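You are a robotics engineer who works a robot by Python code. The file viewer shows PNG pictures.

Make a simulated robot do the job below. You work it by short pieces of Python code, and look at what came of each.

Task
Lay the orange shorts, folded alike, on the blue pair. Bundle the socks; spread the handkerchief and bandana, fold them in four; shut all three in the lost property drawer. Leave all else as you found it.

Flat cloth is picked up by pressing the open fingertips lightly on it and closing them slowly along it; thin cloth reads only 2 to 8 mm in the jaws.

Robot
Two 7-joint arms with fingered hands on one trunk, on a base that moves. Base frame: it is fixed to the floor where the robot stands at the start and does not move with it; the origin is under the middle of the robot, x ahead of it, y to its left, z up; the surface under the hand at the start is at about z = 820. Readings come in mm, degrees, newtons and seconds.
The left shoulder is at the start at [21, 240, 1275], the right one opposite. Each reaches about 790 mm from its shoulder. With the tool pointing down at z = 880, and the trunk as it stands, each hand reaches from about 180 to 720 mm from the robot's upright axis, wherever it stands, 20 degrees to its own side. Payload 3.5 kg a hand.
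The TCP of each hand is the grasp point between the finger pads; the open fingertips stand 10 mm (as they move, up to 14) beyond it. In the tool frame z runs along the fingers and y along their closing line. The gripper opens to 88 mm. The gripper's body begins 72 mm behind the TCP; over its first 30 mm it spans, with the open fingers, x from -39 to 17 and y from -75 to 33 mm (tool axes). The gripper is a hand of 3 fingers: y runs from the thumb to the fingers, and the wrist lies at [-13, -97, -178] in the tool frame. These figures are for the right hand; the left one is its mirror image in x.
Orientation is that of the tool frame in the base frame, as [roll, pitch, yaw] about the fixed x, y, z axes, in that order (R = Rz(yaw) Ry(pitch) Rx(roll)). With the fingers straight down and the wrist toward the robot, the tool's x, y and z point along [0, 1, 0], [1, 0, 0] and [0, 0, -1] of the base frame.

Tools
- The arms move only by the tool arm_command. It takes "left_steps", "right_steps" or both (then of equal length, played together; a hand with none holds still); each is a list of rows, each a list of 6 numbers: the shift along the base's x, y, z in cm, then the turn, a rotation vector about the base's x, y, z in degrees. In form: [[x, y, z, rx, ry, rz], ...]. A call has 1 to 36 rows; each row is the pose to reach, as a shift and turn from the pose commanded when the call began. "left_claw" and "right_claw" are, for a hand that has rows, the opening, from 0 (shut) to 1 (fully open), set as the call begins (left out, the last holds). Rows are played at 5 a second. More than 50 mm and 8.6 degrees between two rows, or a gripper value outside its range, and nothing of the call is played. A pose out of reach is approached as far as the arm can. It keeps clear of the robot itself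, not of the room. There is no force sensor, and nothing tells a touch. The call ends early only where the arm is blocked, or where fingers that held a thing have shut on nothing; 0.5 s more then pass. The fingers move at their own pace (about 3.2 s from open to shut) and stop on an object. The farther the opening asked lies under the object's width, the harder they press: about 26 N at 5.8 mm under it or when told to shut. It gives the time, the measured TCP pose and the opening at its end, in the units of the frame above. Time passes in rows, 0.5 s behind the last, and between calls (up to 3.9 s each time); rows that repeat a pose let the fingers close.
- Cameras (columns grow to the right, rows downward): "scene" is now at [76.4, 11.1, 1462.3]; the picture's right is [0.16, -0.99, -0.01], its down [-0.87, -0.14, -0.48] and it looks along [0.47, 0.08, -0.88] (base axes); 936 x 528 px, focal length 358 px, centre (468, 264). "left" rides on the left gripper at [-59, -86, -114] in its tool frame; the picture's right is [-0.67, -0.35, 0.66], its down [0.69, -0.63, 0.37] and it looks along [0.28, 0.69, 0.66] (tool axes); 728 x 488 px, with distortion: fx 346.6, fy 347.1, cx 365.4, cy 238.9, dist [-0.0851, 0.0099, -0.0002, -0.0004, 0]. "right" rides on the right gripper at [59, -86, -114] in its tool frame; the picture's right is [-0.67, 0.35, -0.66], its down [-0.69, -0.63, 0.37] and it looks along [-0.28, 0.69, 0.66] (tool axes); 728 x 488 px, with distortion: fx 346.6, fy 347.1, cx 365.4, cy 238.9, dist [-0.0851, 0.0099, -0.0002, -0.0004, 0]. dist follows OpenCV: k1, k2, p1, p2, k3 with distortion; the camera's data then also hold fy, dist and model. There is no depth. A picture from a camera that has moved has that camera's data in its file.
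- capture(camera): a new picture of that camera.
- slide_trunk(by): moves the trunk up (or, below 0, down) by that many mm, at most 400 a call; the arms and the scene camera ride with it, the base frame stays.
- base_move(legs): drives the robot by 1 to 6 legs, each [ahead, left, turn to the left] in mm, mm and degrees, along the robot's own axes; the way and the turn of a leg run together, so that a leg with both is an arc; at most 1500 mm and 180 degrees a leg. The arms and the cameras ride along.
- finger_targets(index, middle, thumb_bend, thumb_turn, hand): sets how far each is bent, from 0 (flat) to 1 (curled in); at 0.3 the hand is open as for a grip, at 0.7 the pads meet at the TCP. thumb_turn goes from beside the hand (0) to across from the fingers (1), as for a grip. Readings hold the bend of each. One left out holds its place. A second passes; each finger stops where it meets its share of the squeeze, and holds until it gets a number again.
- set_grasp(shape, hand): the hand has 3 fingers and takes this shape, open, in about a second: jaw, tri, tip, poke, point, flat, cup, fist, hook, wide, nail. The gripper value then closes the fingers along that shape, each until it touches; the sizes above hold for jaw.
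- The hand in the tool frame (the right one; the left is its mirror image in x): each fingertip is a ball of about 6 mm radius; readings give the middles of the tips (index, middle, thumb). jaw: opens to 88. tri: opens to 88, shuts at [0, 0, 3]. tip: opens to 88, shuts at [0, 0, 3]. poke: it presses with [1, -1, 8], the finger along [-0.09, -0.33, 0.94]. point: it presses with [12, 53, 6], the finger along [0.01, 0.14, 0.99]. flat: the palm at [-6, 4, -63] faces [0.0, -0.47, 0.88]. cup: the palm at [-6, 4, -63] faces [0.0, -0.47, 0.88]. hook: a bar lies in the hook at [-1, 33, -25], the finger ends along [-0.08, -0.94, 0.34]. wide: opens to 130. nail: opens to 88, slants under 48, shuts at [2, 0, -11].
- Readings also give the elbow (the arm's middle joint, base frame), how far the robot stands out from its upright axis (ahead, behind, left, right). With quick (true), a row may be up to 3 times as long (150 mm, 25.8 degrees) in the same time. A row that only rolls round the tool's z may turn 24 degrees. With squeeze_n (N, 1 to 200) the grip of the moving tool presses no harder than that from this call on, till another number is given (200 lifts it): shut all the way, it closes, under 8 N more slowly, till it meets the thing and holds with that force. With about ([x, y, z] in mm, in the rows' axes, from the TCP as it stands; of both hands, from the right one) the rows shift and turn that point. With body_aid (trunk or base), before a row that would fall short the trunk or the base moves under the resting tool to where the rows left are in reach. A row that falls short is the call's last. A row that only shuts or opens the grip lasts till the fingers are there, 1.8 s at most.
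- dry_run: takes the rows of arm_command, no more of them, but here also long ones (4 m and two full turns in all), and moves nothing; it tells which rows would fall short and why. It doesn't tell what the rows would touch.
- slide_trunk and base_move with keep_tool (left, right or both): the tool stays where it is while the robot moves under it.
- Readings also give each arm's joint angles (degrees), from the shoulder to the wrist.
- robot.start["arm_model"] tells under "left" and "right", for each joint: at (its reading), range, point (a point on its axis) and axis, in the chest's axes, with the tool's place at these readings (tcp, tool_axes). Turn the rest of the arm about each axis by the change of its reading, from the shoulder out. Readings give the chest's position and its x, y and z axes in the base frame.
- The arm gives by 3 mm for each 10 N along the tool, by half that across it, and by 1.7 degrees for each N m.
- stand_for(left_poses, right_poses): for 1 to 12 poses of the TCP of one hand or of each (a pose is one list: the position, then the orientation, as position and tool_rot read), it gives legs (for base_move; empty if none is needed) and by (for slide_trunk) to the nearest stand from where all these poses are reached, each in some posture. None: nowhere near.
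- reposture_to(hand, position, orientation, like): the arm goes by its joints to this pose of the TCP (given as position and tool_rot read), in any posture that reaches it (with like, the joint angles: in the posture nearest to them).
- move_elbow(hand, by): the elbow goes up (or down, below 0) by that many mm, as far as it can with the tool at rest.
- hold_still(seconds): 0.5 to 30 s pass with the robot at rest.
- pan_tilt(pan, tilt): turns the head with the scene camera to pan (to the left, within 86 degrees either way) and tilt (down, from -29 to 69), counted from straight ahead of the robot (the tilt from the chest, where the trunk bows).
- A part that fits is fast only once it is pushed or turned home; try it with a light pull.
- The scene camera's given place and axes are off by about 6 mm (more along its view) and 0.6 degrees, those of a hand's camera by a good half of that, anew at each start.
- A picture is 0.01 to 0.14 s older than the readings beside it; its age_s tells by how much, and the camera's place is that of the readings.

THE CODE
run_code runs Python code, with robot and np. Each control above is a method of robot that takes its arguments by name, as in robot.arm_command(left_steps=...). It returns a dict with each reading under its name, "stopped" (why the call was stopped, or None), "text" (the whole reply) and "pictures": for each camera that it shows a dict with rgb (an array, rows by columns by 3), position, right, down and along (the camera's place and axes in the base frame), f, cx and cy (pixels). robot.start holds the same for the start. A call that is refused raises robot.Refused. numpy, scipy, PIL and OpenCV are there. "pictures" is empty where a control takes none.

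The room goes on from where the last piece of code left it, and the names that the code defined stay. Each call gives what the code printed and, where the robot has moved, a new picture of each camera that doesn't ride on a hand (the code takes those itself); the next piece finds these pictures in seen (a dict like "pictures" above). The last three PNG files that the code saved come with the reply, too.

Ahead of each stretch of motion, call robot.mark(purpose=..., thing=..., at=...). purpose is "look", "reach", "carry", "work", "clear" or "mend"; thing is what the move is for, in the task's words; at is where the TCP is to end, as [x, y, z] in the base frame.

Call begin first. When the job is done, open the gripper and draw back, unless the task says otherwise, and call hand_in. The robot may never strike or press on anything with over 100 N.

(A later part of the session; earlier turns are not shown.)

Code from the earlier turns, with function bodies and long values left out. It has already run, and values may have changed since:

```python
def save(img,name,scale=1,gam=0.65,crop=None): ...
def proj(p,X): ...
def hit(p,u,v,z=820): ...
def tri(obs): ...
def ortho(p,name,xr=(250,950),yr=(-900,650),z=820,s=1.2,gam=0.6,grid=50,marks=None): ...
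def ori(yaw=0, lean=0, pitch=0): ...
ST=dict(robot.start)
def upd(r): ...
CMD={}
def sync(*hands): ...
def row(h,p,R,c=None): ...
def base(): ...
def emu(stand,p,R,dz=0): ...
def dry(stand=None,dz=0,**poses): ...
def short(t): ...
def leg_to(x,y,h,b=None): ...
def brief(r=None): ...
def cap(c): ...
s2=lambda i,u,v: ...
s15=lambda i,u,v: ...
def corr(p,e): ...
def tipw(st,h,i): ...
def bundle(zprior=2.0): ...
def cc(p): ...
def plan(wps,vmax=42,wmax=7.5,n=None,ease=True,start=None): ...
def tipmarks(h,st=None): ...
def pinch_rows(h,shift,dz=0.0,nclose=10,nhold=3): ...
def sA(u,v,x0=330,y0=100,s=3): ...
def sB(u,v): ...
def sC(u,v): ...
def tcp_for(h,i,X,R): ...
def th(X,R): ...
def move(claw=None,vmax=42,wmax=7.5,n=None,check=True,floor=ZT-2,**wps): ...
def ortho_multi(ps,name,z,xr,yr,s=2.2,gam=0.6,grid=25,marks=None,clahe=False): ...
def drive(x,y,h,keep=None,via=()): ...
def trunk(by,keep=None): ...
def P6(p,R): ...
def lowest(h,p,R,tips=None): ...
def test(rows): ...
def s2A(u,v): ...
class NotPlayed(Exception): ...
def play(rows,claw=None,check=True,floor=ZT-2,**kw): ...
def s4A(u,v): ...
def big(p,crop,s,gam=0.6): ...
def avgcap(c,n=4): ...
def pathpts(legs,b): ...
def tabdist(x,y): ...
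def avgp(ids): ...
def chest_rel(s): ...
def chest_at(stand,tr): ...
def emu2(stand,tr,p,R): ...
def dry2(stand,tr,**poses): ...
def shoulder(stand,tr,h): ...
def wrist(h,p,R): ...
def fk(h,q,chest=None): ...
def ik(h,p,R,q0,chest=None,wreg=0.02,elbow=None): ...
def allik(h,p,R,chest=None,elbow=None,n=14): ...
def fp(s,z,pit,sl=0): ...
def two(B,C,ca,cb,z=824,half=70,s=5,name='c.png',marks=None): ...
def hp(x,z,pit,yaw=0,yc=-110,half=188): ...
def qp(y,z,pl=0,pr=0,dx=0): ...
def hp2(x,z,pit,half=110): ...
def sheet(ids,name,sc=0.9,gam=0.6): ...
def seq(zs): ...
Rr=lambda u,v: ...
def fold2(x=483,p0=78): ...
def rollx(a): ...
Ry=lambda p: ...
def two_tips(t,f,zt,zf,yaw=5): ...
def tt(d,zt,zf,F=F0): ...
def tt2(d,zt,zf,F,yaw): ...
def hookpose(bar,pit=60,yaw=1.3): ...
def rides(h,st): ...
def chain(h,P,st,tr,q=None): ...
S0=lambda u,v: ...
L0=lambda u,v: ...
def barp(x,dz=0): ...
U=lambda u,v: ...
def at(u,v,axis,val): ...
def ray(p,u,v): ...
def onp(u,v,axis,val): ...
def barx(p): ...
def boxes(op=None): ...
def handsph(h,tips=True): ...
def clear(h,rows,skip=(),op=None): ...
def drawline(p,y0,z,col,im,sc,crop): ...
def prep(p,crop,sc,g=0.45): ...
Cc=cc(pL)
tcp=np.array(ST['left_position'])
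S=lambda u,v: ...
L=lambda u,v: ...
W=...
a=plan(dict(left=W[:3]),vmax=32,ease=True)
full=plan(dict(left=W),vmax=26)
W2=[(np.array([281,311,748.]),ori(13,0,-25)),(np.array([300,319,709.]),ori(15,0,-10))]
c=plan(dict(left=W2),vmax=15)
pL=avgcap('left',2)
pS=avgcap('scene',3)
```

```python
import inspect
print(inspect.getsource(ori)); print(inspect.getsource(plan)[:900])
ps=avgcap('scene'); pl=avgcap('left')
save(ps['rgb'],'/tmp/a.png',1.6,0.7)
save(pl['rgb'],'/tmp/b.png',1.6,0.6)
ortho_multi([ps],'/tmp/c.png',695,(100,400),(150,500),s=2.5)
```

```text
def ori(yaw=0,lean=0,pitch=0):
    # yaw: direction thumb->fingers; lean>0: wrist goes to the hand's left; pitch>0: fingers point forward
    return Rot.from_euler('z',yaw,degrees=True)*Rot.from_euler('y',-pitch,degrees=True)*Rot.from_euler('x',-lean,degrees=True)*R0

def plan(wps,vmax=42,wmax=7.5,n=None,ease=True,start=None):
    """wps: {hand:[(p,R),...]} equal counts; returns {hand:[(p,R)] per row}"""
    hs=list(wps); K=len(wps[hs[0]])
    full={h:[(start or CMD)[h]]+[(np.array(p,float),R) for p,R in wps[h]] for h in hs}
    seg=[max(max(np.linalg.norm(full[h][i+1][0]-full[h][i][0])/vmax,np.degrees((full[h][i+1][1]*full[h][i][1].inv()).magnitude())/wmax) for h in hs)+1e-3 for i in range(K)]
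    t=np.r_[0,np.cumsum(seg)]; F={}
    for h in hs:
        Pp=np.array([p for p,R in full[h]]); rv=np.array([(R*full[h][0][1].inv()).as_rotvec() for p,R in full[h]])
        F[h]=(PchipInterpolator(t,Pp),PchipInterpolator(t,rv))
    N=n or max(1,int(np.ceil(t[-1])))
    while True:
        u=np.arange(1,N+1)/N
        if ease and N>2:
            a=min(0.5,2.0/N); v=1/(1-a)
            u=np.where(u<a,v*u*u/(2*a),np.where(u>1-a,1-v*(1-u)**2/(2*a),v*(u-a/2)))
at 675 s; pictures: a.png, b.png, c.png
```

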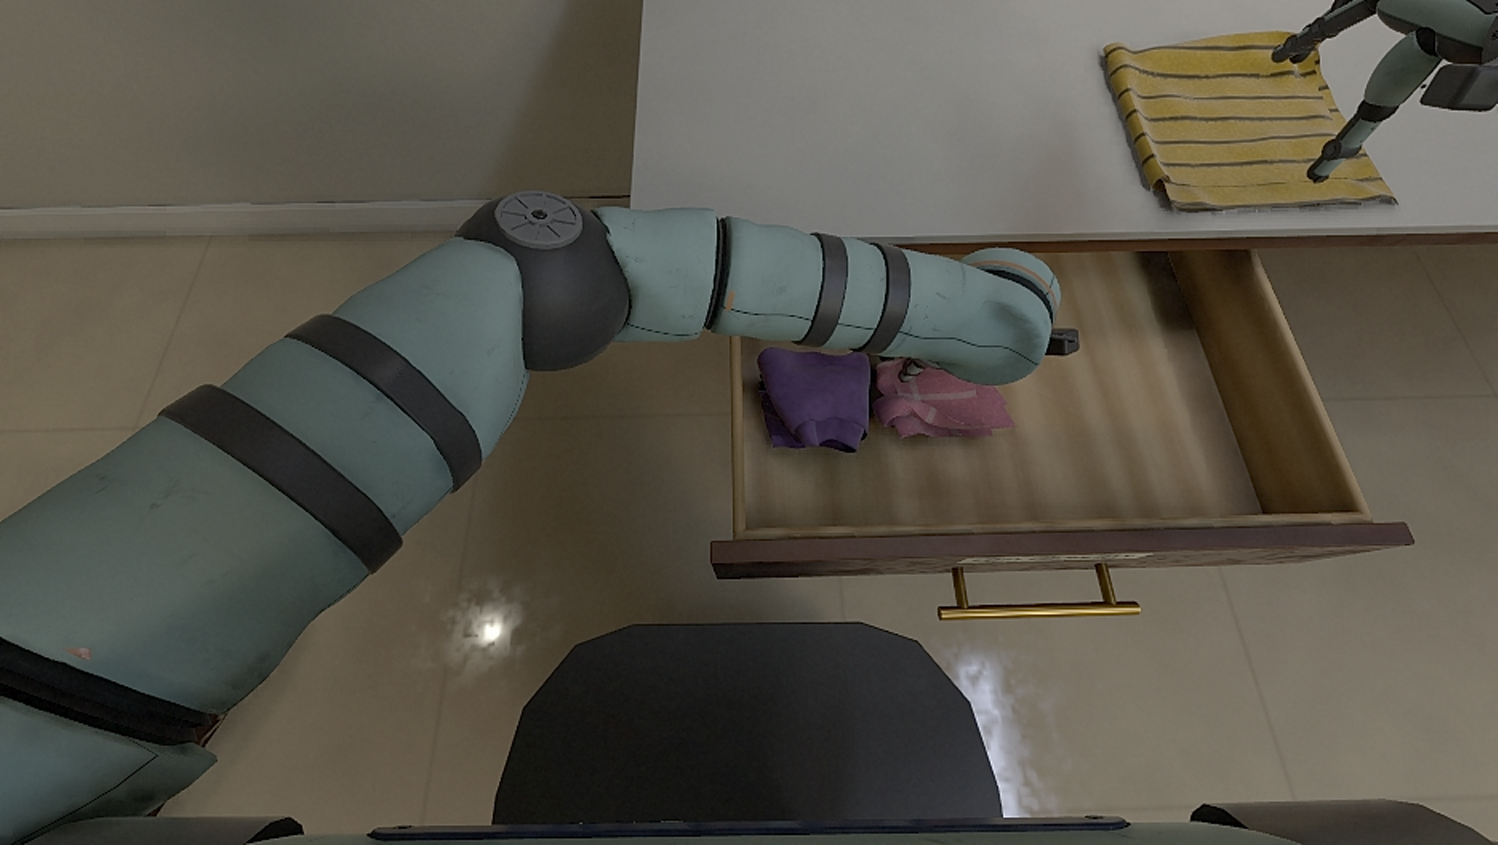

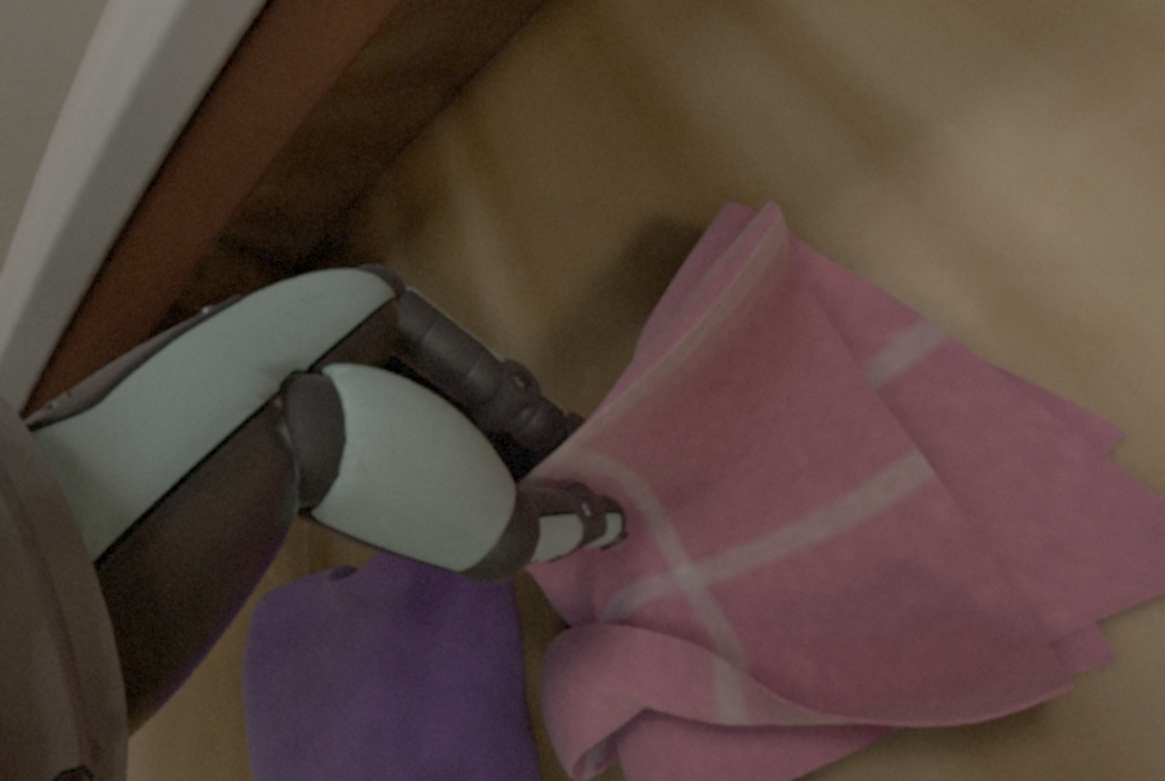

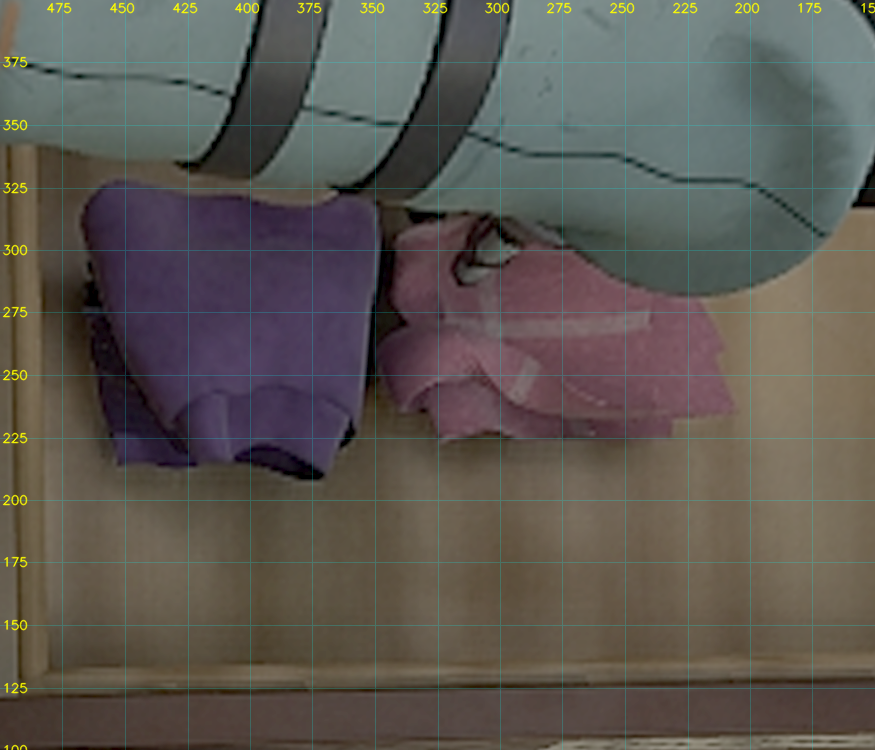

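```python
u=np.array([np.cos(np.radians(15)),np.sin(np.radians(15)),0])
p0,Rr=CMD['left']
for fw,pit,dz in [(20,-10,1),(20,0,0),(30,5,0),(45,10,0)]:
    P=[(p0+u*fw+[0,0,dz],ori(15,0,pit))]
    rows=plan({'left':P},vmax=4,wmax=2)
    print(fw,pit,len(rows['left']),clear('left',rows['left']),dry(**rows))
```

```text
20 -10 7 {'floor': (6, 1, 11), 'top': (1, 7, 9)} every row is in reach
20 0 7 {'floor': (6, 1, 11), 'top': (10, 7, 8)} every row is in reach
30 5 9 {'floor': (6, 1, 11), 'top': (5, 9, 8)} every row is in reach
45 10 12 {'floor': (6, 1, 11), 'top': (-3, 12, 9)} every row is in reach
at 679 s; pictures: scene
```

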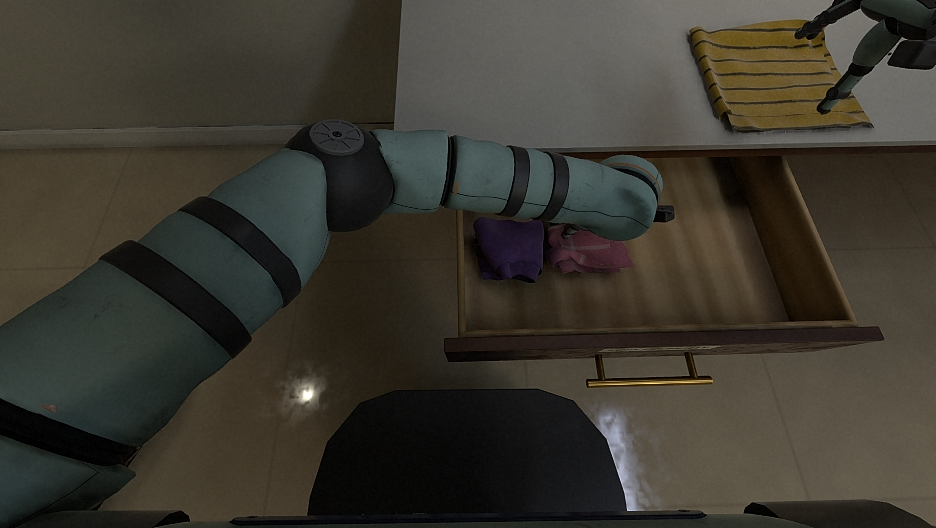

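```python
P=[(p0+u*18+[0,0,-1],ori(15,0,2))]
rows=plan({'left':P},n=7,ease=False)
robot.mark(purpose='clear',thing='handkerchief',at=[float(v) for v in P[0][0]])
r=play(rows,claw={'left':0.45},floor=None)
pl=avgcap('left'); save(pl['rgb'],'/tmp/b.png',1.6,0.6)
```

```text
t 681.3 stopped: None base [-164.3, 479.6, 0.3] chest [-116.3, 479.0, 1065.9] pitch 14.3 travel [-150.0, 305.0]
  left [317.3, 323.7, 708.3] [178.0, 0.0, 104.9] err [-0.1  0.   0.3] open 38.6 tips [[-4.1, 25.9, 5.0], [7.9, 26.8, 2.6], [-0.1, -27.1, 3.7]] elbow [198.0, 581.0, 984.0]
  right [389.3, 70.7, 935.6] [170.1, 0.2, 90.1] err [-0.7  0.7  0.6] open 81.2 tips [[5.8, 49.4, 2.1], [-8.7, 50.1, 2.7], [0.2, -50.4, 0.7]] elbow [-4.0, -27.0, 1171.0]
at 684 s; pictures: scene, b.png
```

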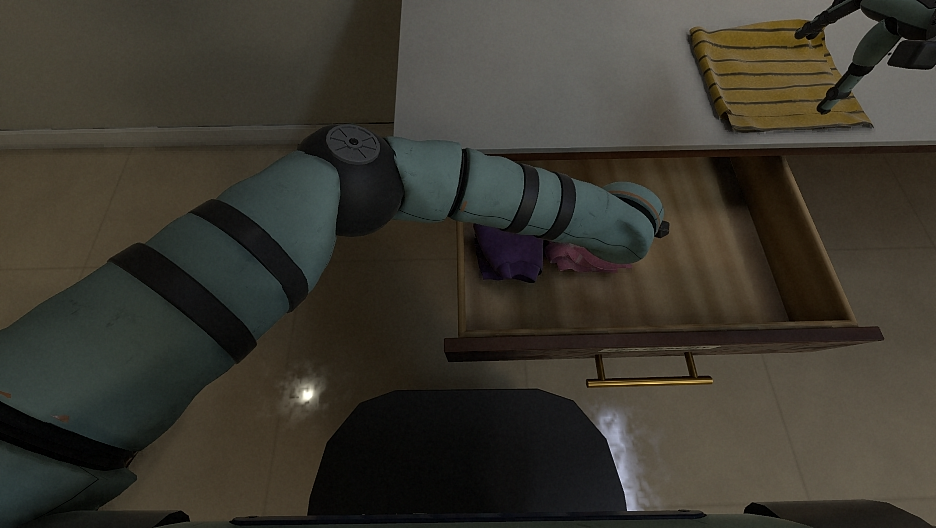

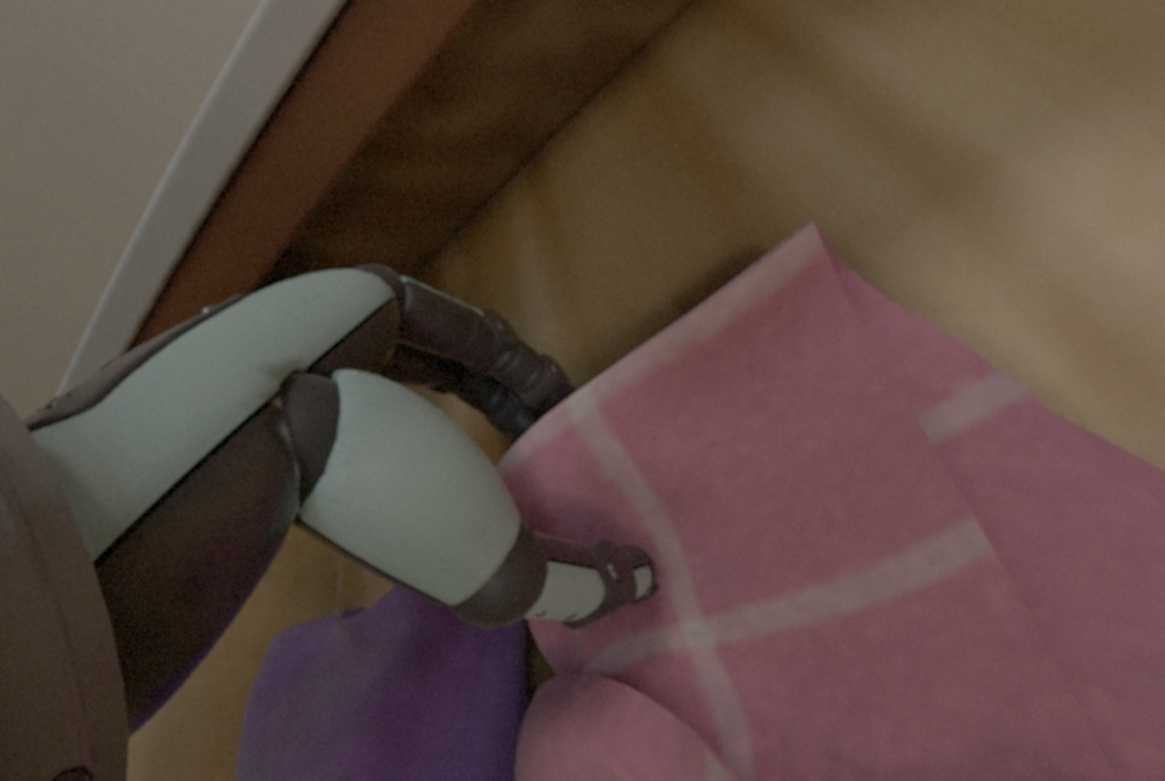

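```python
p1=CMD['left'][0]
P=[(p1+u*10+[0,0,7],ori(15,0,10))]
rows=plan({'left':P},n=7,ease=False)
print(clear('left',rows['left']))
robot.mark(purpose='clear',thing='handkerchief',at=[float(v) for v in P[0][0]])
r=play(rows,claw={'left':0.85},floor=None)
pl=avgcap('left'); save(pl['rgb'],'/tmp/b.png',1.6,0.6)
```

```text
{'floor': (6, 1, 12), 'top': (1, 7, 8)}
t 686.5 stopped: None base [-164.3, 479.6, 0.3] chest [-116.6, 479.0, 1066.6] pitch 14.2 travel [-150.0, 305.0]
  left [327.1, 326.3, 715.4] [170.2, 0.1, 104.9] err [0.1 0.1 0.4] open 76.2 tips [[-4.5, 43.8, 4.0], [9.1, 42.8, 3.3], [-0.1, -45.0, 3.2]] elbow [193.0, 579.0, 974.0]
  right [389.4, 70.7, 935.6] [170.1, 0.2, 90.1] err [-0.6  0.7  0.6] open 81.2 tips [[5.8, 49.4, 2.1], [-8.7, 50.1, 2.7], [0.2, -50.4, 0.7]] elbow [-4.0, -27.0, 1172.0]
at 689 s; pictures: scene, b.png
```

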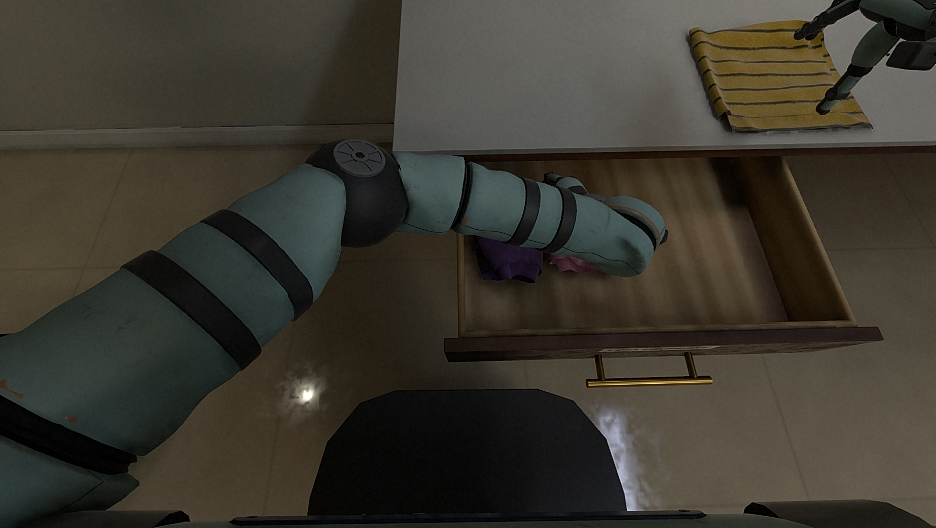

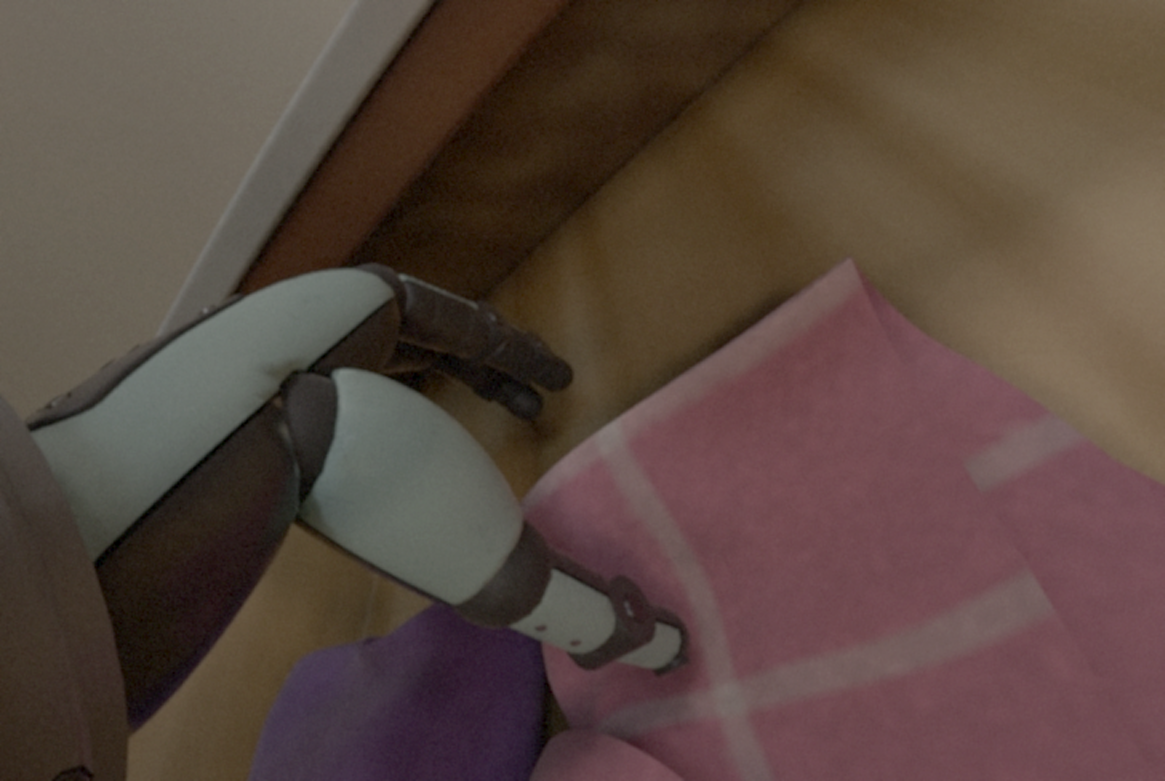

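```python
P=[(np.array([305,322,765.]),ori(15,0,8)),(np.array([295,335,830.]),ori(10,0,2)),(np.array([310,440,890.]),ori(0,0,0))]
rows=plan({'left':P},vmax=35)
print(clear('left',rows['left']),dry(**rows))
robot.mark(purpose='clear',thing='handkerchief',at=[310,440,890])
r=play(rows,floor=None)
pl=avgcap('left'); save(pl['rgb'],'/tmp/b.png',1.6,0.6)
ps=avgcap('scene',6); ortho_multi([ps,pl],'/tmp/c.png',697,(170,390),(170,400),s=3.2)
```

```text
{'floor': (14, 1, 12), 'top': (1, 1, 8)} every row is in reach
t 694.1 stopped: None base [-164.3, 479.6, 0.3] chest [-116.6, 479.6, 1066.6] pitch 14.2 travel [-150.0, 305.0]
  left [310.0, 439.6, 890.4] [179.9, 0.1, 89.9] err [ 0.  -0.4  0.4] open 76.2 tips [[-4.5, 43.8, 4.0], [9.1, 42.8, 3.3], [-0.1, -45.0, 3.2]] elbow [243.0, 740.0, 1061.0]
  right [389.2, 70.4, 935.6] [170.1, 0.2, 90.1] err [-0.8  0.4  0.6] open 81.2 tips [[5.8, 49.4, 2.1], [-8.7, 50.1, 2.7], [0.2, -50.4, 0.7]] elbow [-5.0, -27.0, 1171.0]
at 701 s; pictures: scene, b.png, c.png
```

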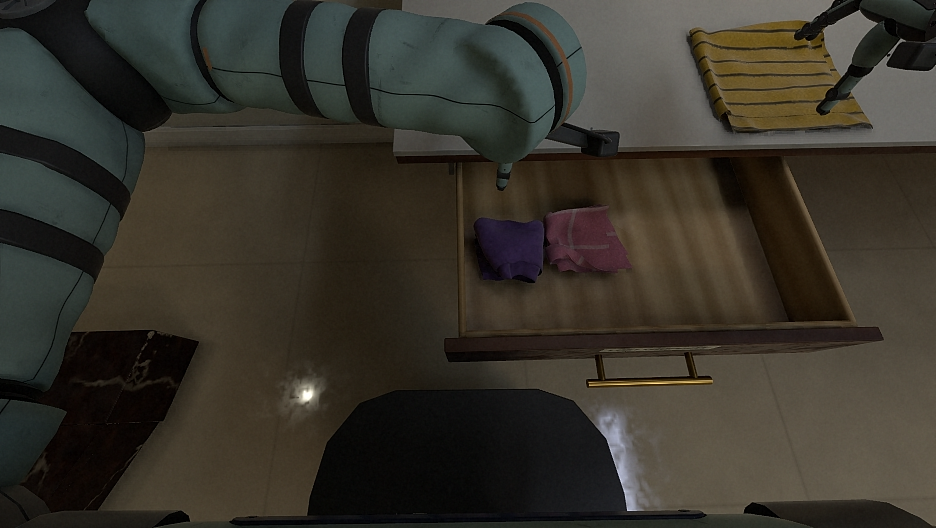

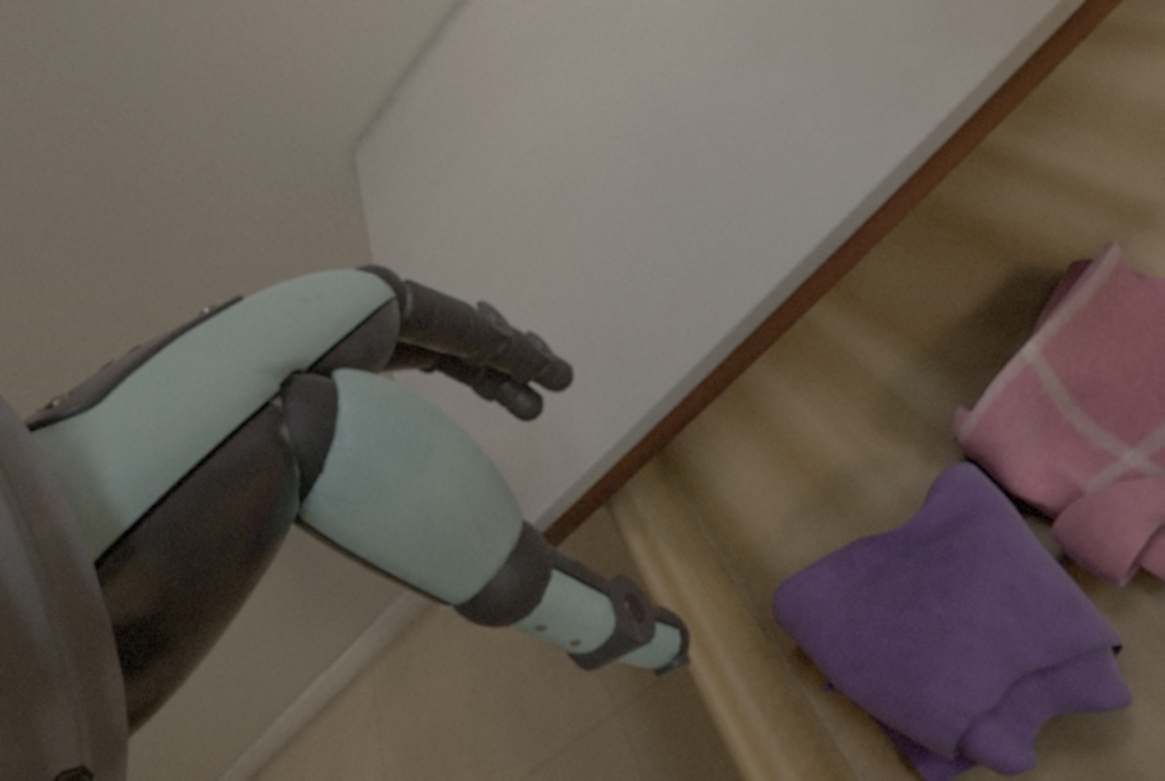

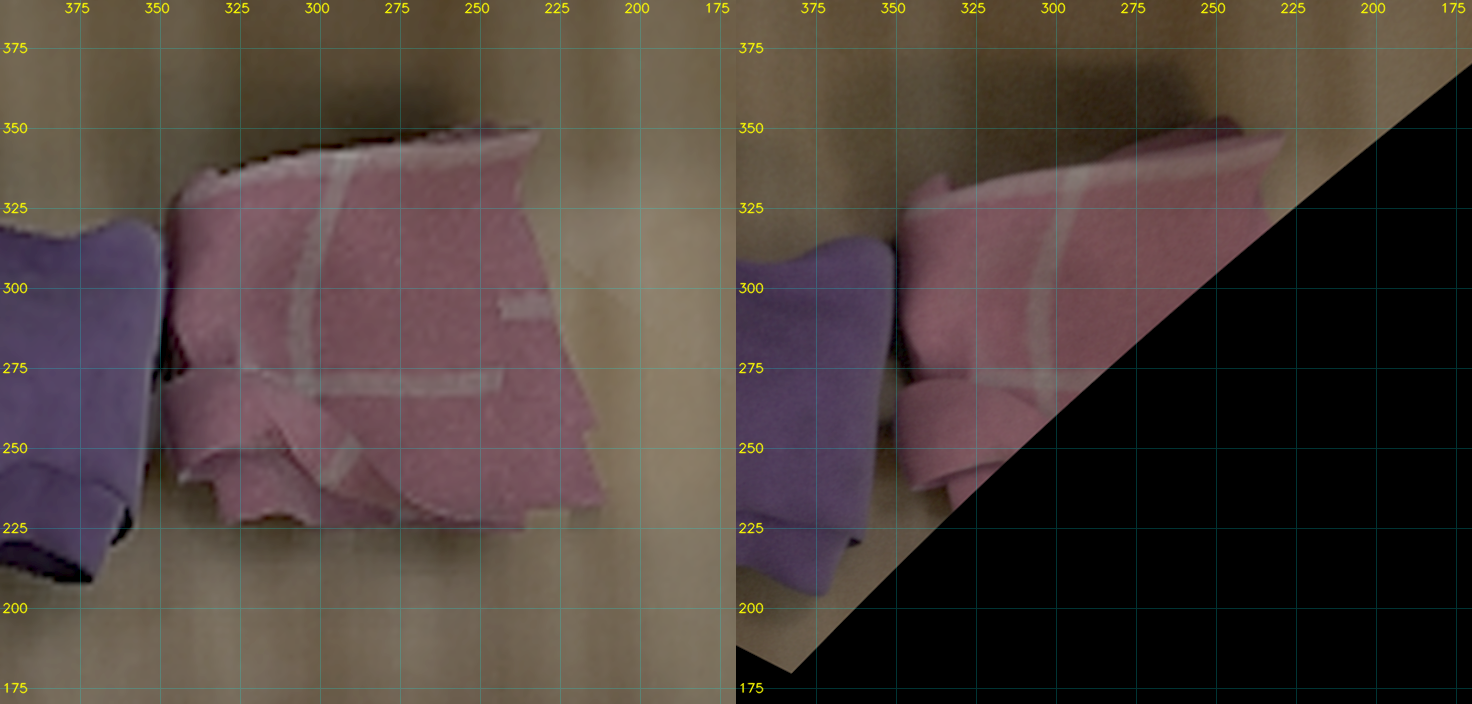

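```python
robot.mark(purpose='reach',thing='bandana',at=[605,85,880])
r=drive(-102,-12,0,via=[(-162,25,0)])
print(r['text'][:300])
ps=avgcap('scene',6); ortho_multi([ps],'/tmp/c.png',826,(360,680),(-170,150),s=3)
```

```text
t 705.1 stopped: None base [-99.7, -4.0, -0.3] chest [-53.8, -4.8, 1066.6] pitch 14.3 travel [-150.0, 305.0]
  left [371.8, -46.2, 890.3] [179.9, 0.1, 89.6] err [0. 0. 0.] open 76.2 tips [[-4.5, 43.8, 4.0], [9.1, 42.8, 3.3], [-0.1, -45.0, 3.2]] elbow [307.0, 254.1, 1061.0]
  right [449.1, -415.8, 936.3] [169.8, 0.1, 89.7] err [0. 0. 0.] open 81.2 tips [[5.8, 49.4, 2.1], [-8.7, 50.1, 2.7], [0.2, -50.4, 0.7]] elbow [54.0, -513.0, 1171.0]
time_s: 705.1
left_position: [371.8, -46.2, 890.3]
left_tool_rot: [179.9, 0.1, 89.6]
left_opening: 76.2
left_shape: jaw
left_bend: [0.36, 0.36, 0.36, 0.98]
left_fingertips: [[-4.5, 43.8, 4.0], [9.1, 42.8, 3.3], [-0.1, -45.0, 3.2]]
left_joint angles: [97.9, 30.1, -71.1, 113.0, 93.9, -123.1, 141.7]
le
at 709 s; pictures: scene, c.png
```

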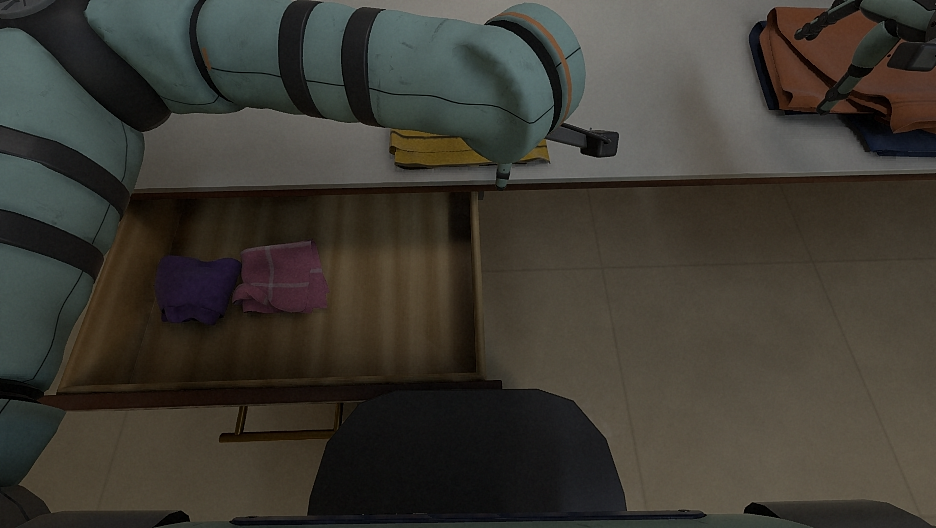

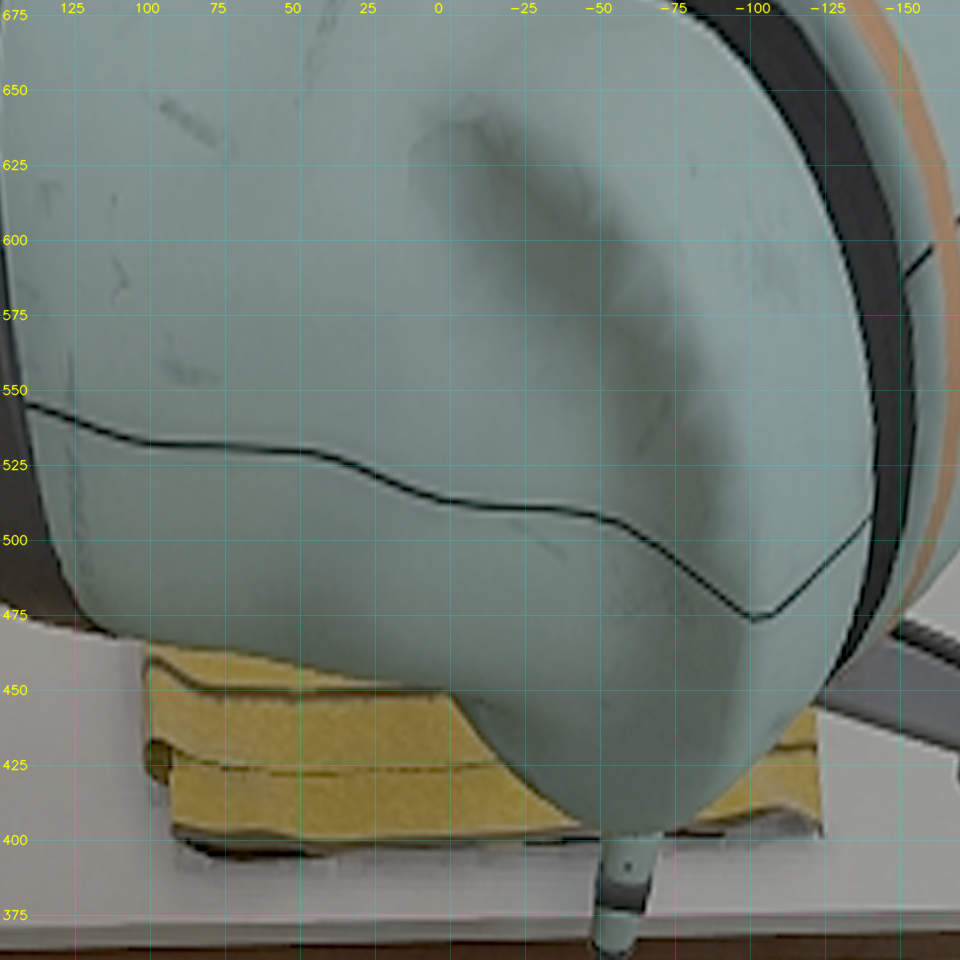

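```python
R_=ori(0,0,0)
def both(seq,yl,yr):
    return dict(left=[(np.array([x,yl,z],float),ori(0,0,pt)) for x,z,pt in seq],right=[(np.array([x,yr,z],float),ori(0,0,pt)) for x,z,pt in seq])
pick=both([(595,880,0),(606,831,0),(575,831,0),(560,900,0),(500,990,5),(420,1040,10)],85,-105)
print(dry(**pick))
st0=tuple(base()); print(st0)
print('left'); qL=chain('left',pick['left'],st0,-200)
print('right'); qR=chain('right',pick['right'],st0,-200)
lay=both([(230,1040,10),(80,1000,10),(80,945,10),(170,925,10),(235,860,10),(262,790,10),(275,720,10),(348,708,12)],202,12)
st1=(-290,107,0)
print('left'); chain('left',lay['left'],st1,-200,qL)
print('right'); chain('right',lay['right'],st1,-200,qR)
print(dry2(st1,-200,**lay))
print(clear('left',lay['left']),clear('right',lay['right']))
```

```text
right hand would fall short: row 1, 2, 3, 4, 5, 6 (row 1: joint 1, 2 at its end (1 is at the shoulder); short by 162.0 mm and 4.0 degrees; another posture of the arm reaches the last pose
(np.float64(-99.7), np.float64(-4.0), np.float64(-0.3))
left
    [595.  85. 880.] [ 91.  39. -65.  73.  77. -84.  81.] 0.0 elbow [ 302.  307. 1047.] wrist [ 498.   98. 1058.]
    [606.  85. 831.] [ 88.  36. -67.  68.  72. -77.  78.] 0.0 elbow [ 302.  296. 1023.] wrist [ 509.   98. 1009.]
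    [575.  85. 831.] [ 86.  40. -67.  79.  72. -82.  86.] 0.0 elbow [ 295.  319. 1022.] wrist [ 478.   98. 1009.]
    [560.  85. 900.] [ 92.  44. -66.  85.  81. -90.  90.] 0.0 elbow [ 296.  330. 1060.] wrist [ 463.   98. 1078.]
    [500.  85. 990.] [ 101.   54.  -65.  104.   91. -102.  104.] 0.0 elbow [ 280.  361. 1118.] wrist [ 388.   98. 1159.]
    [ 420.   85. 1040.] [ 111.   61.  -67.  122.  100. -111.  122.] 0.0 elbow [ 256.  381. 1170.] wrist [ 294.   98. 1198.]
right
    [ 595. -105.  880.] [-66. 147.  77.  99.  79. -48.  85.] 137.7 elbow [ 195. -422. 1163.] wrist [ 498. -118. 1058.]
    [ 606. -105.  831.] [-66. 147.  71. 100.  73. -42.  88.] 161.4 elbow [ 195. -423. 1160.] wrist [ 509. -118. 1009.]
    [ 575. -105.  831.] [-66. 147.  72. 103.  72. -44.  91.] 141.9 elbow [ 195. -423. 1161.] wrist [ 478. -118. 1009.]
    [ 560. -105.  900.] [-66. 147.  80. 102.  81. -54.  87.] 110.6 elbow [ 195. -421. 1164.] wrist [ 463. -118. 1078.]
    [ 500. -105.  990.] [-62. 147.  90. 107.  88. -71.  94.] 58.3 elbow [ 191. -416. 1181.] wrist [ 388. -118. 1159.]
    [ 420. -105. 1040.] [-51. 147.  90. 117.  96. -85. 108.] 19.4 elbow [ 178. -407. 1215.] wrist [ 294. -118. 1198.]
left
    [ 230.  202. 1040.] [ 110.   62.  -67.  123.  100. -110.  121.] 0.0 elbow [  62.  497. 1168.] wrist [ 104.  215. 1198.]
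    [  80.  202. 1000.] [ 105.   51.  -54.  144.  137. -153.  172.] 28.1 elbow [  92.  457. 1138.] wrist [ -46.  215. 1158.]
    [ 80. 202. 945.] [  98.   47.  -63.  144.  123. -152.  172.] 40.4 elbow [ 102.  448. 1094.] wrist [ -46.  215. 1103.]
    [170. 202. 925.] [  76.   48.  -50.  139.   95. -143.  142.] 0.0 elbow [  74.  488. 1000.] wrist [  44.  215. 1083.]
    [235. 202. 860.] [  69.   47.  -55.  125.   67. -117.  117.] 0.0 elbow [ 60. 493. 967.] wrist [ 109.  215. 1018.]
    [262. 202. 790.] [  65.   45.  -61.  115.   51. -101.  110.] 0.0 elbow [ 50. 489. 942.] wrist [136. 215. 948.]
    [275. 202. 720.] [ 62.  42. -67. 105.  39. -88. 108.] 0.0 elbow [ 42. 479. 917.] wrist [149. 215. 878.]
    [348. 202. 708.] [ 67.  37. -68.  86.  35. -73. 100.] 0.0 elbow [ 63. 449. 927.] wrist [216. 215. 862.]
right
    [ 230.   12. 1040.] [-51. 147.  90. 118.  96. -85. 108.] 22.2 elbow [ -10. -294. 1216.] wrist [ 1.040e+02 -1.000e+00  1.198e+03]
    [  80.   12. 1000.] [-42. 147.  90. 144. 106. -98. 139.] 11.4 elbow [ -26. -287. 1243.] wrist [-4.600e+01 -1.000e+00  1.158e+03]
    [ 80.  12. 945.] [-56. 147.  90. 144.  94. -97. 138.] 32.9 elbow [  -4. -298. 1202.] wrist [-4.600e+01 -1.000e+00  1.103e+03]
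    [170.  12. 925.] [-66. 147.  88. 135.  77. -89. 128.] 26.5 elbow [   6. -307. 1168.] wrist [ 4.400e+01 -1.000e+00  1.083e+03]
    [235.  12. 860.] [-66. 147.  75. 125.  60. -68. 121.] 58.8 elbow [   7. -310. 1162.] wrist [ 1.090e+02 -1.000e+00  1.018e+03]
    [262.  12. 790.] [-66. 147.  65. 121.  47. -56. 124.] 99.2 elbow [   6. -312. 1158.] wrist [136.  -1. 948.]
    [275.  12. 720.] [-66. 147.  57. 120.  37. -48. 129.] 144.6 elbow [   6. -314. 1154.] wrist [149.  -1. 878.]
    [348.  12. 708.] [-66. 147.  57. 112.  34. -41. 125.] 182.9 elbow [   6. -314. 1154.] wrist [216.  -1. 862.]
left hand would fall short: row 2, 3, 4 (row 2: joint 4 at its end (1 is at the shoulder); short by 43.0 mm and 0.0 degrees; another posture of the arm reaches the last pose | right hand would fall short: row 1, 2, 3, 4, 5, 6, 7, 8 (row 1: joint 2 at its end (1 is at the shoulder); short by 36.0 mm and 0.0 degrees; another posture of the arm reaches the last pose
{'fwall': (38, 7, 0), 'floor': (-2, 8, 12), 'top': (-3, 8, 9)} {'fwall': (37, 7, 0), 'rwall': (-9, 8, 2), 'floor': (-1, 8, 12), 'top': (1, 8, 9)}
at 713 s; pictures: scene
```

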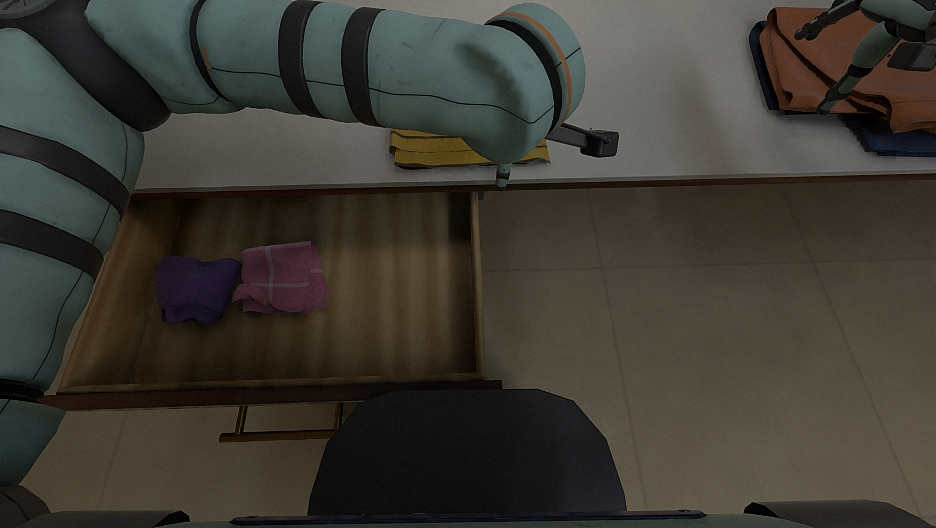

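```python
q0=np.array(ST['right_joint angles']); 
tgt=(np.array([580,-130,940.]),ori(0,0,0))
Ps,rad=handsph('right'); Ps=np.vstack([Ps,[[5,49,2],[0,-50,1]]]); rad=np.r_[rad,6,6]
sols=[]
for el in (950,1000,1050,1100,1150):
    q1,e,elb=ik('right',*tgt,np.array([80,45,-55,80,77,-84,81.]),elbow=el)
    print(el,np.round(q1),round(e,1),np.round(elb))
    sols.append(q1)
for q1 in (sols[2],sols[4]):
    for s in np.linspace(0,1,11):
        q=q0+(q1-q0)*s; p,R,pts=fk('right',q)
        W=R.apply(Ps)+p
        print(round(s,1),np.round(p),'tilt',round(np.degrees(np.arccos(-R.apply([0,0,1])[2]))),'low',round((W[:,2]-rad).min()),'elbow',np.round(pts[3]))
```

```text
950 [  75.   21.  -13.   79.   61. -121.   69.] 0.0 [ 284. -267.  952.]
1000 [  81.   35.  -34.   79.   74. -109.   77.] 0.0 [ 290. -320. 1001.]
1050 [ 90.  44. -52.  80.  82. -97.  80.] 0.0 [ 290. -344. 1050.]
1100 [100.  49. -71.  80.  88. -85.  81.] 0.0 [ 287. -352. 1100.]
1150 [111.  51. -90.  80.  94. -72.  81.] 0.0 [ 281. -345. 1149.]
0.0 [ 448. -415.  939.] tilt 10 low 923 elbow [  57. -514. 1170.]
0.1 [ 442. -479.  955.] tilt 13 low 937 elbow [  30. -528. 1150.]
0.2 [ 434. -523.  951.] tilt 13 low 933 elbow [  15. -539. 1118.]
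0.3 [ 434. -542.  930.] tilt 14 low 914 elbow [  16. -545. 1080.]
0.4 [ 446. -533.  900.] tilt 15 low 888 elbow [  34. -543. 1040.]
0.5 [ 471. -498.  872.] tilt 17 low 864 elbow [  67. -533. 1007.]
0.6 [ 503. -440.  855.] tilt 19 low 846 elbow [ 112. -513.  984.]
0.7 [ 534. -366.  853.] tilt 19 low 843 elbow [ 163. -483.  976.]
0.8 [ 560. -284.  868.] tilt 16 low 857 elbow [ 214. -444.  985.]
0.9 [ 575. -204.  898.] tilt 10 low 888 elbow [ 258. -397. 1011.]
1.0 [ 580. -130.  940.] tilt 0 low 932 elbow [ 290. -344. 1050.]
0.0 [ 448. -415.  939.] tilt 10 low 923 elbow [  57. -514. 1170.]
0.1 [ 442. -472.  947.] tilt 12 low 930 elbow [  33. -527. 1152.]
0.2 [ 438. -506.  935.] tilt 14 low 919 elbow [  21. -538. 1122.]
0.3 [ 445. -510.  909.] tilt 17 low 896 elbow [  27. -543. 1086.]
0.4 [ 463. -485.  879.] tilt 22 low 870 elbow [  51. -541. 1052.]
0.5 [ 490. -434.  855.] tilt 25 low 848 elbow [  90. -529. 1027.]
0.6 [ 519. -365.  845.] tilt 27 low 834 elbow [ 138. -508. 1017.]
0.7 [ 542. -290.  849.] tilt 26 low 837 elbow [ 188. -478. 1025.]
0.8 [ 558. -220.  866.] tilt 21 low 854 elbow [ 234. -439. 1051.]
0.9 [ 569. -165.  896.] tilt 12 low 885 elbow [ 267. -393. 1094.]
1.0 [ 580. -130.  940.] tilt 0 low 932 elbow [ 281. -345. 1149.]
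at 713 s; pictures: none, as the robot has not moved
```

```python
def jpath(q1,verbose=False):
    lows=[];ys=[]
    for s in np.linspace(0,1,21):
        q=q0+(q1-q0)*s; p,R,pts=fk('right',q); W=R.apply(Ps)+p
        lows.append((W[:,2]-rad).min()); ys.append(p)
        if verbose and round(s*20)%2==0: print(round(s,1),np.round(p),'tilt',round(np.degrees(np.arccos(-R.apply([0,0,1])[2]))),'low',round(lows[-1]),'elbow',np.round(pts[3]))
    ys=np.array(ys); L=np.linalg.norm(np.diff(ys,axis=0),axis=1).sum()
    return round(min(lows)),np.round(ys[np.argmin(lows)]),round(ys[:,1].min()),round(L)
for pos in [(580,-130,1000),(540,-180,1000),(500,-200,1000),(520,-250,980),(480,-250,1000),(450,-250,980),(500,-300,960)]:
    for el in (1000,1050,1100):
        q1,e,elb=ik('right',np.array(pos,float),ori(0,0,0),np.array([80,45,-55,80,77,-84,81.]),elbow=el)
        print(pos,el,np.round(q1),round(e,1),jpath(q1))
```

```text
(580, -130, 1000) 1000 [  84.   26.  -17.   76.   71. -126.   75.] 0.0 (866, array([ 513., -460.,  874.]), -585, 747)
(580, -130, 1000) 1050 [  90.   39.  -38.   76.   84. -112.   79.] 0.0 (873, array([ 523., -423.,  883.]), -556, 669)
(580, -130, 1000) 1100 [ 99.  46. -57.  77.  91. -99.  80.] 0.0 (876, array([ 515., -426.,  885.]), -536, 621)
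(540, -180, 1000) 1000 [  78.   40.  -22.   91.   87. -129.   84.] 0.0 (891, array([ 479., -438.,  900.]), -540, 568)
(540, -180, 1000) 1050 [  85.   51.  -38.   91.   92. -114.   84.] 0.0 (901, array([ 490., -414.,  910.]), -520, 513)
(540, -180, 1000) 1100 [  95.   59.  -56.   92.   95. -100.   83.] 0.0 (906, array([ 487., -418.,  913.]), -505, 475)
(500, -200, 1000) 1000 [  75.   47.  -22.  102.   96. -133.   92.] 0.0 (903, array([ 452., -417.,  913.]), -510, 467)
(500, -200, 1000) 1050 [  81.   58.  -36.  103.   97. -117.   90.] 0.0 (915, array([ 463., -399.,  924.]), -494, 420)
(500, -200, 1000) 1100 [  91.   66.  -53.  103.   98. -102.   88.] 0.0 (921, array([ 457., -424.,  929.]), -481, 387)
(520, -250, 980) 1000 [  71.   53.  -22.   98.   91. -119.   78.] 0.0 (910, array([ 470., -426.,  918.]), -519, 430)
(520, -250, 980) 1050 [  78.   64.  -37.   98.   93. -105.   78.] 0.0 (916, array([ 469., -430.,  924.]), -502, 385)
(520, -250, 980) 1100 [ 89.  71. -56.  99.  95. -91.  77.] 0.0 (916, array([ 469., -430.,  926.]), -488, 353)
(480, -250, 1000) 1000 [  69.   55.  -17.  107.  100. -130.   88.] 0.0 (923, array([ 448., -415.,  939.]), -496, 375)
(480, -250, 1000) 1050 [  75.   66.  -31.  107.  100. -113.   85.] 0.0 (923, array([ 448., -415.,  939.]), -481, 331)
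(480, -250, 1000) 1100 [ 86.  75. -48. 108. 100. -99.  83.] 0.0 (923, array([ 448., -415.,  939.]), -469, 300)
(450, -250, 980) 1000 [  64.   61.  -18.  115.  101. -126.   92.] 0.0 (918, array([ 419., -407.,  928.]), -477, 328)
(450, -250, 980) 1050 [  71.   71.  -31.  116.   99. -110.   89.] 0.0 (923, array([ 448., -415.,  939.]), -463, 289)
(450, -250, 980) 1100 [ 82.  79. -48. 116.  99. -96.  87.] 0.0 (923, array([ 448., -415.,  939.]), -452, 261)
(500, -300, 960) 1000 [  62.   62.  -19.  102.   92. -110.   72.] 0.0 (916, array([ 453., -441.,  924.]), -506, 340)
(500, -300, 960) 1050 [ 70.  73. -35. 103.  93. -96.  71.] 0.0 (920, array([ 461., -425.,  929.]), -490, 299)
(500, -300, 960) 1100 [ 82.  80. -54. 103.  95. -83.  71.] 0.0 (919, array([ 462., -425.,  929.]), -478, 269)
at 713 s; pictures: none, as the robot has not moved
```

```python
pos=np.array([490,-250,980.]); q1,e,elb=ik('right',pos,ori(0,0,0),np.array([80,45,-55,80,77,-84,81.]),elbow=1075)
print(np.round(q1),jpath(q1))
robot.mark(purpose='reach',thing='bandana',at=[590,-92,880])
r=robot.reposture_to(hand='right',position=[float(v) for v in pos],orientation=[180,0,90],like=[float(v) for v in q1])
upd(r); sync(); brief(); print(ST['right_joint angles'])
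pick=both([(595,880,0),(606,831,0),(575,831,0),(560,900,0),(500,990,5),(420,1040,10)],88,-92)
print(dry(**pick))
lay=both([(160,1040,5),(80,1000,3),(80,945,3),(170,925,5),(235,860,8),(262,790,10),(275,720,10),(345,708,12)],207,27)
print(dry2((-355,112,0),-200,**lay))
```

```text
[  80.   71.  -43.  106.   96. -100.   82.] (923, array([ 448., -415.,  939.]), -478, 321)
t 716.5 stopped: None base [-99.9, -3.9, -0.3] chest [-54.2, -4.3, 1067.8] pitch 14.2 travel [-150.0, 305.0]
  left [372.1, -46.4, 889.9] [180.0, 0.1, 89.7] err [0. 0. 0.] open 76.2 tips [[-4.5, 43.8, 4.0], [9.1, 42.8, 3.3], [-0.1, -45.0, 3.2]] elbow [306.0, 253.0, 1060.0]
  right [489.1, -249.9, 979.7] [-179.8, -0.3, 89.9] err [0. 0. 0.] open 81.2 tips [[5.8, 49.4, 2.1], [-8.7, 50.1, 2.7], [0.2, -50.4, 0.7]] elbow [202.0, -466.0, 1080.0]
[80.2, 71.8, -43.9, 106.8, 96.7, -99.6, 82.1]
every row is in reach
every row is in reach
at 718 s; pictures: scene
```

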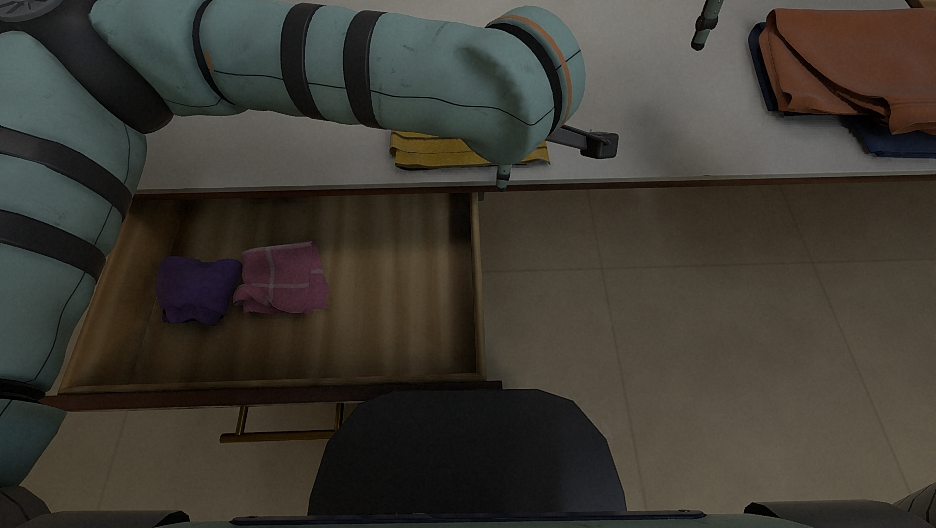

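```python
plA=avgcap('left'); prA=avgcap('right')
W=dict(left=[(np.array([480,50,890.]),R_),(np.array([595,88,875.]),R_)],right=[(np.array([545,-165,930.]),R_),(np.array([595,-94,875.]),R_)])
rows=plan(W,vmax=38); print(dry(**rows))
robot.mark(purpose='reach',thing='bandana',at=[595,-94,875])
r=play(rows,claw={'left':0.85,'right':0.85},floor=814)
pl=avgcap('left'); pr=avgcap('right')
save(np.hstack([pl['rgb'],pr['rgb']]),'/tmp/b.png',1.15,0.6)
ortho_multi([pl,pr],'/tmp/c.png',826,(480,680),(-150,140),s=2.7)
```

```text
every row is in reach
t 728.2 stopped: None base [-99.9, -3.9, -0.3] chest [-53.2, -3.0, 1067.7] pitch 14.2 travel [-150.0, 305.0]
  left [595.2, 88.0, 875.0] [179.9, 0.0, 89.7] err [0.2 0.  0. ] open 76.2 tips [[-4.5, 43.8, 4.0], [9.1, 42.8, 3.3], [-0.1, -45.0, 3.2]] elbow [294.0, 306.0, 1026.0]
  right [596.2, -94.6, 875.3] [180.0, 0.0, 89.9] err [ 1.2 -0.6  0.3] open 74.6 tips [[5.6, 45.0, 2.8], [-8.4, 42.7, 2.6], [-0.1, -43.9, 1.9]] elbow [293.0, -309.1, 1021.0]
at 728 s; pictures: scene, b.png, c.png
```

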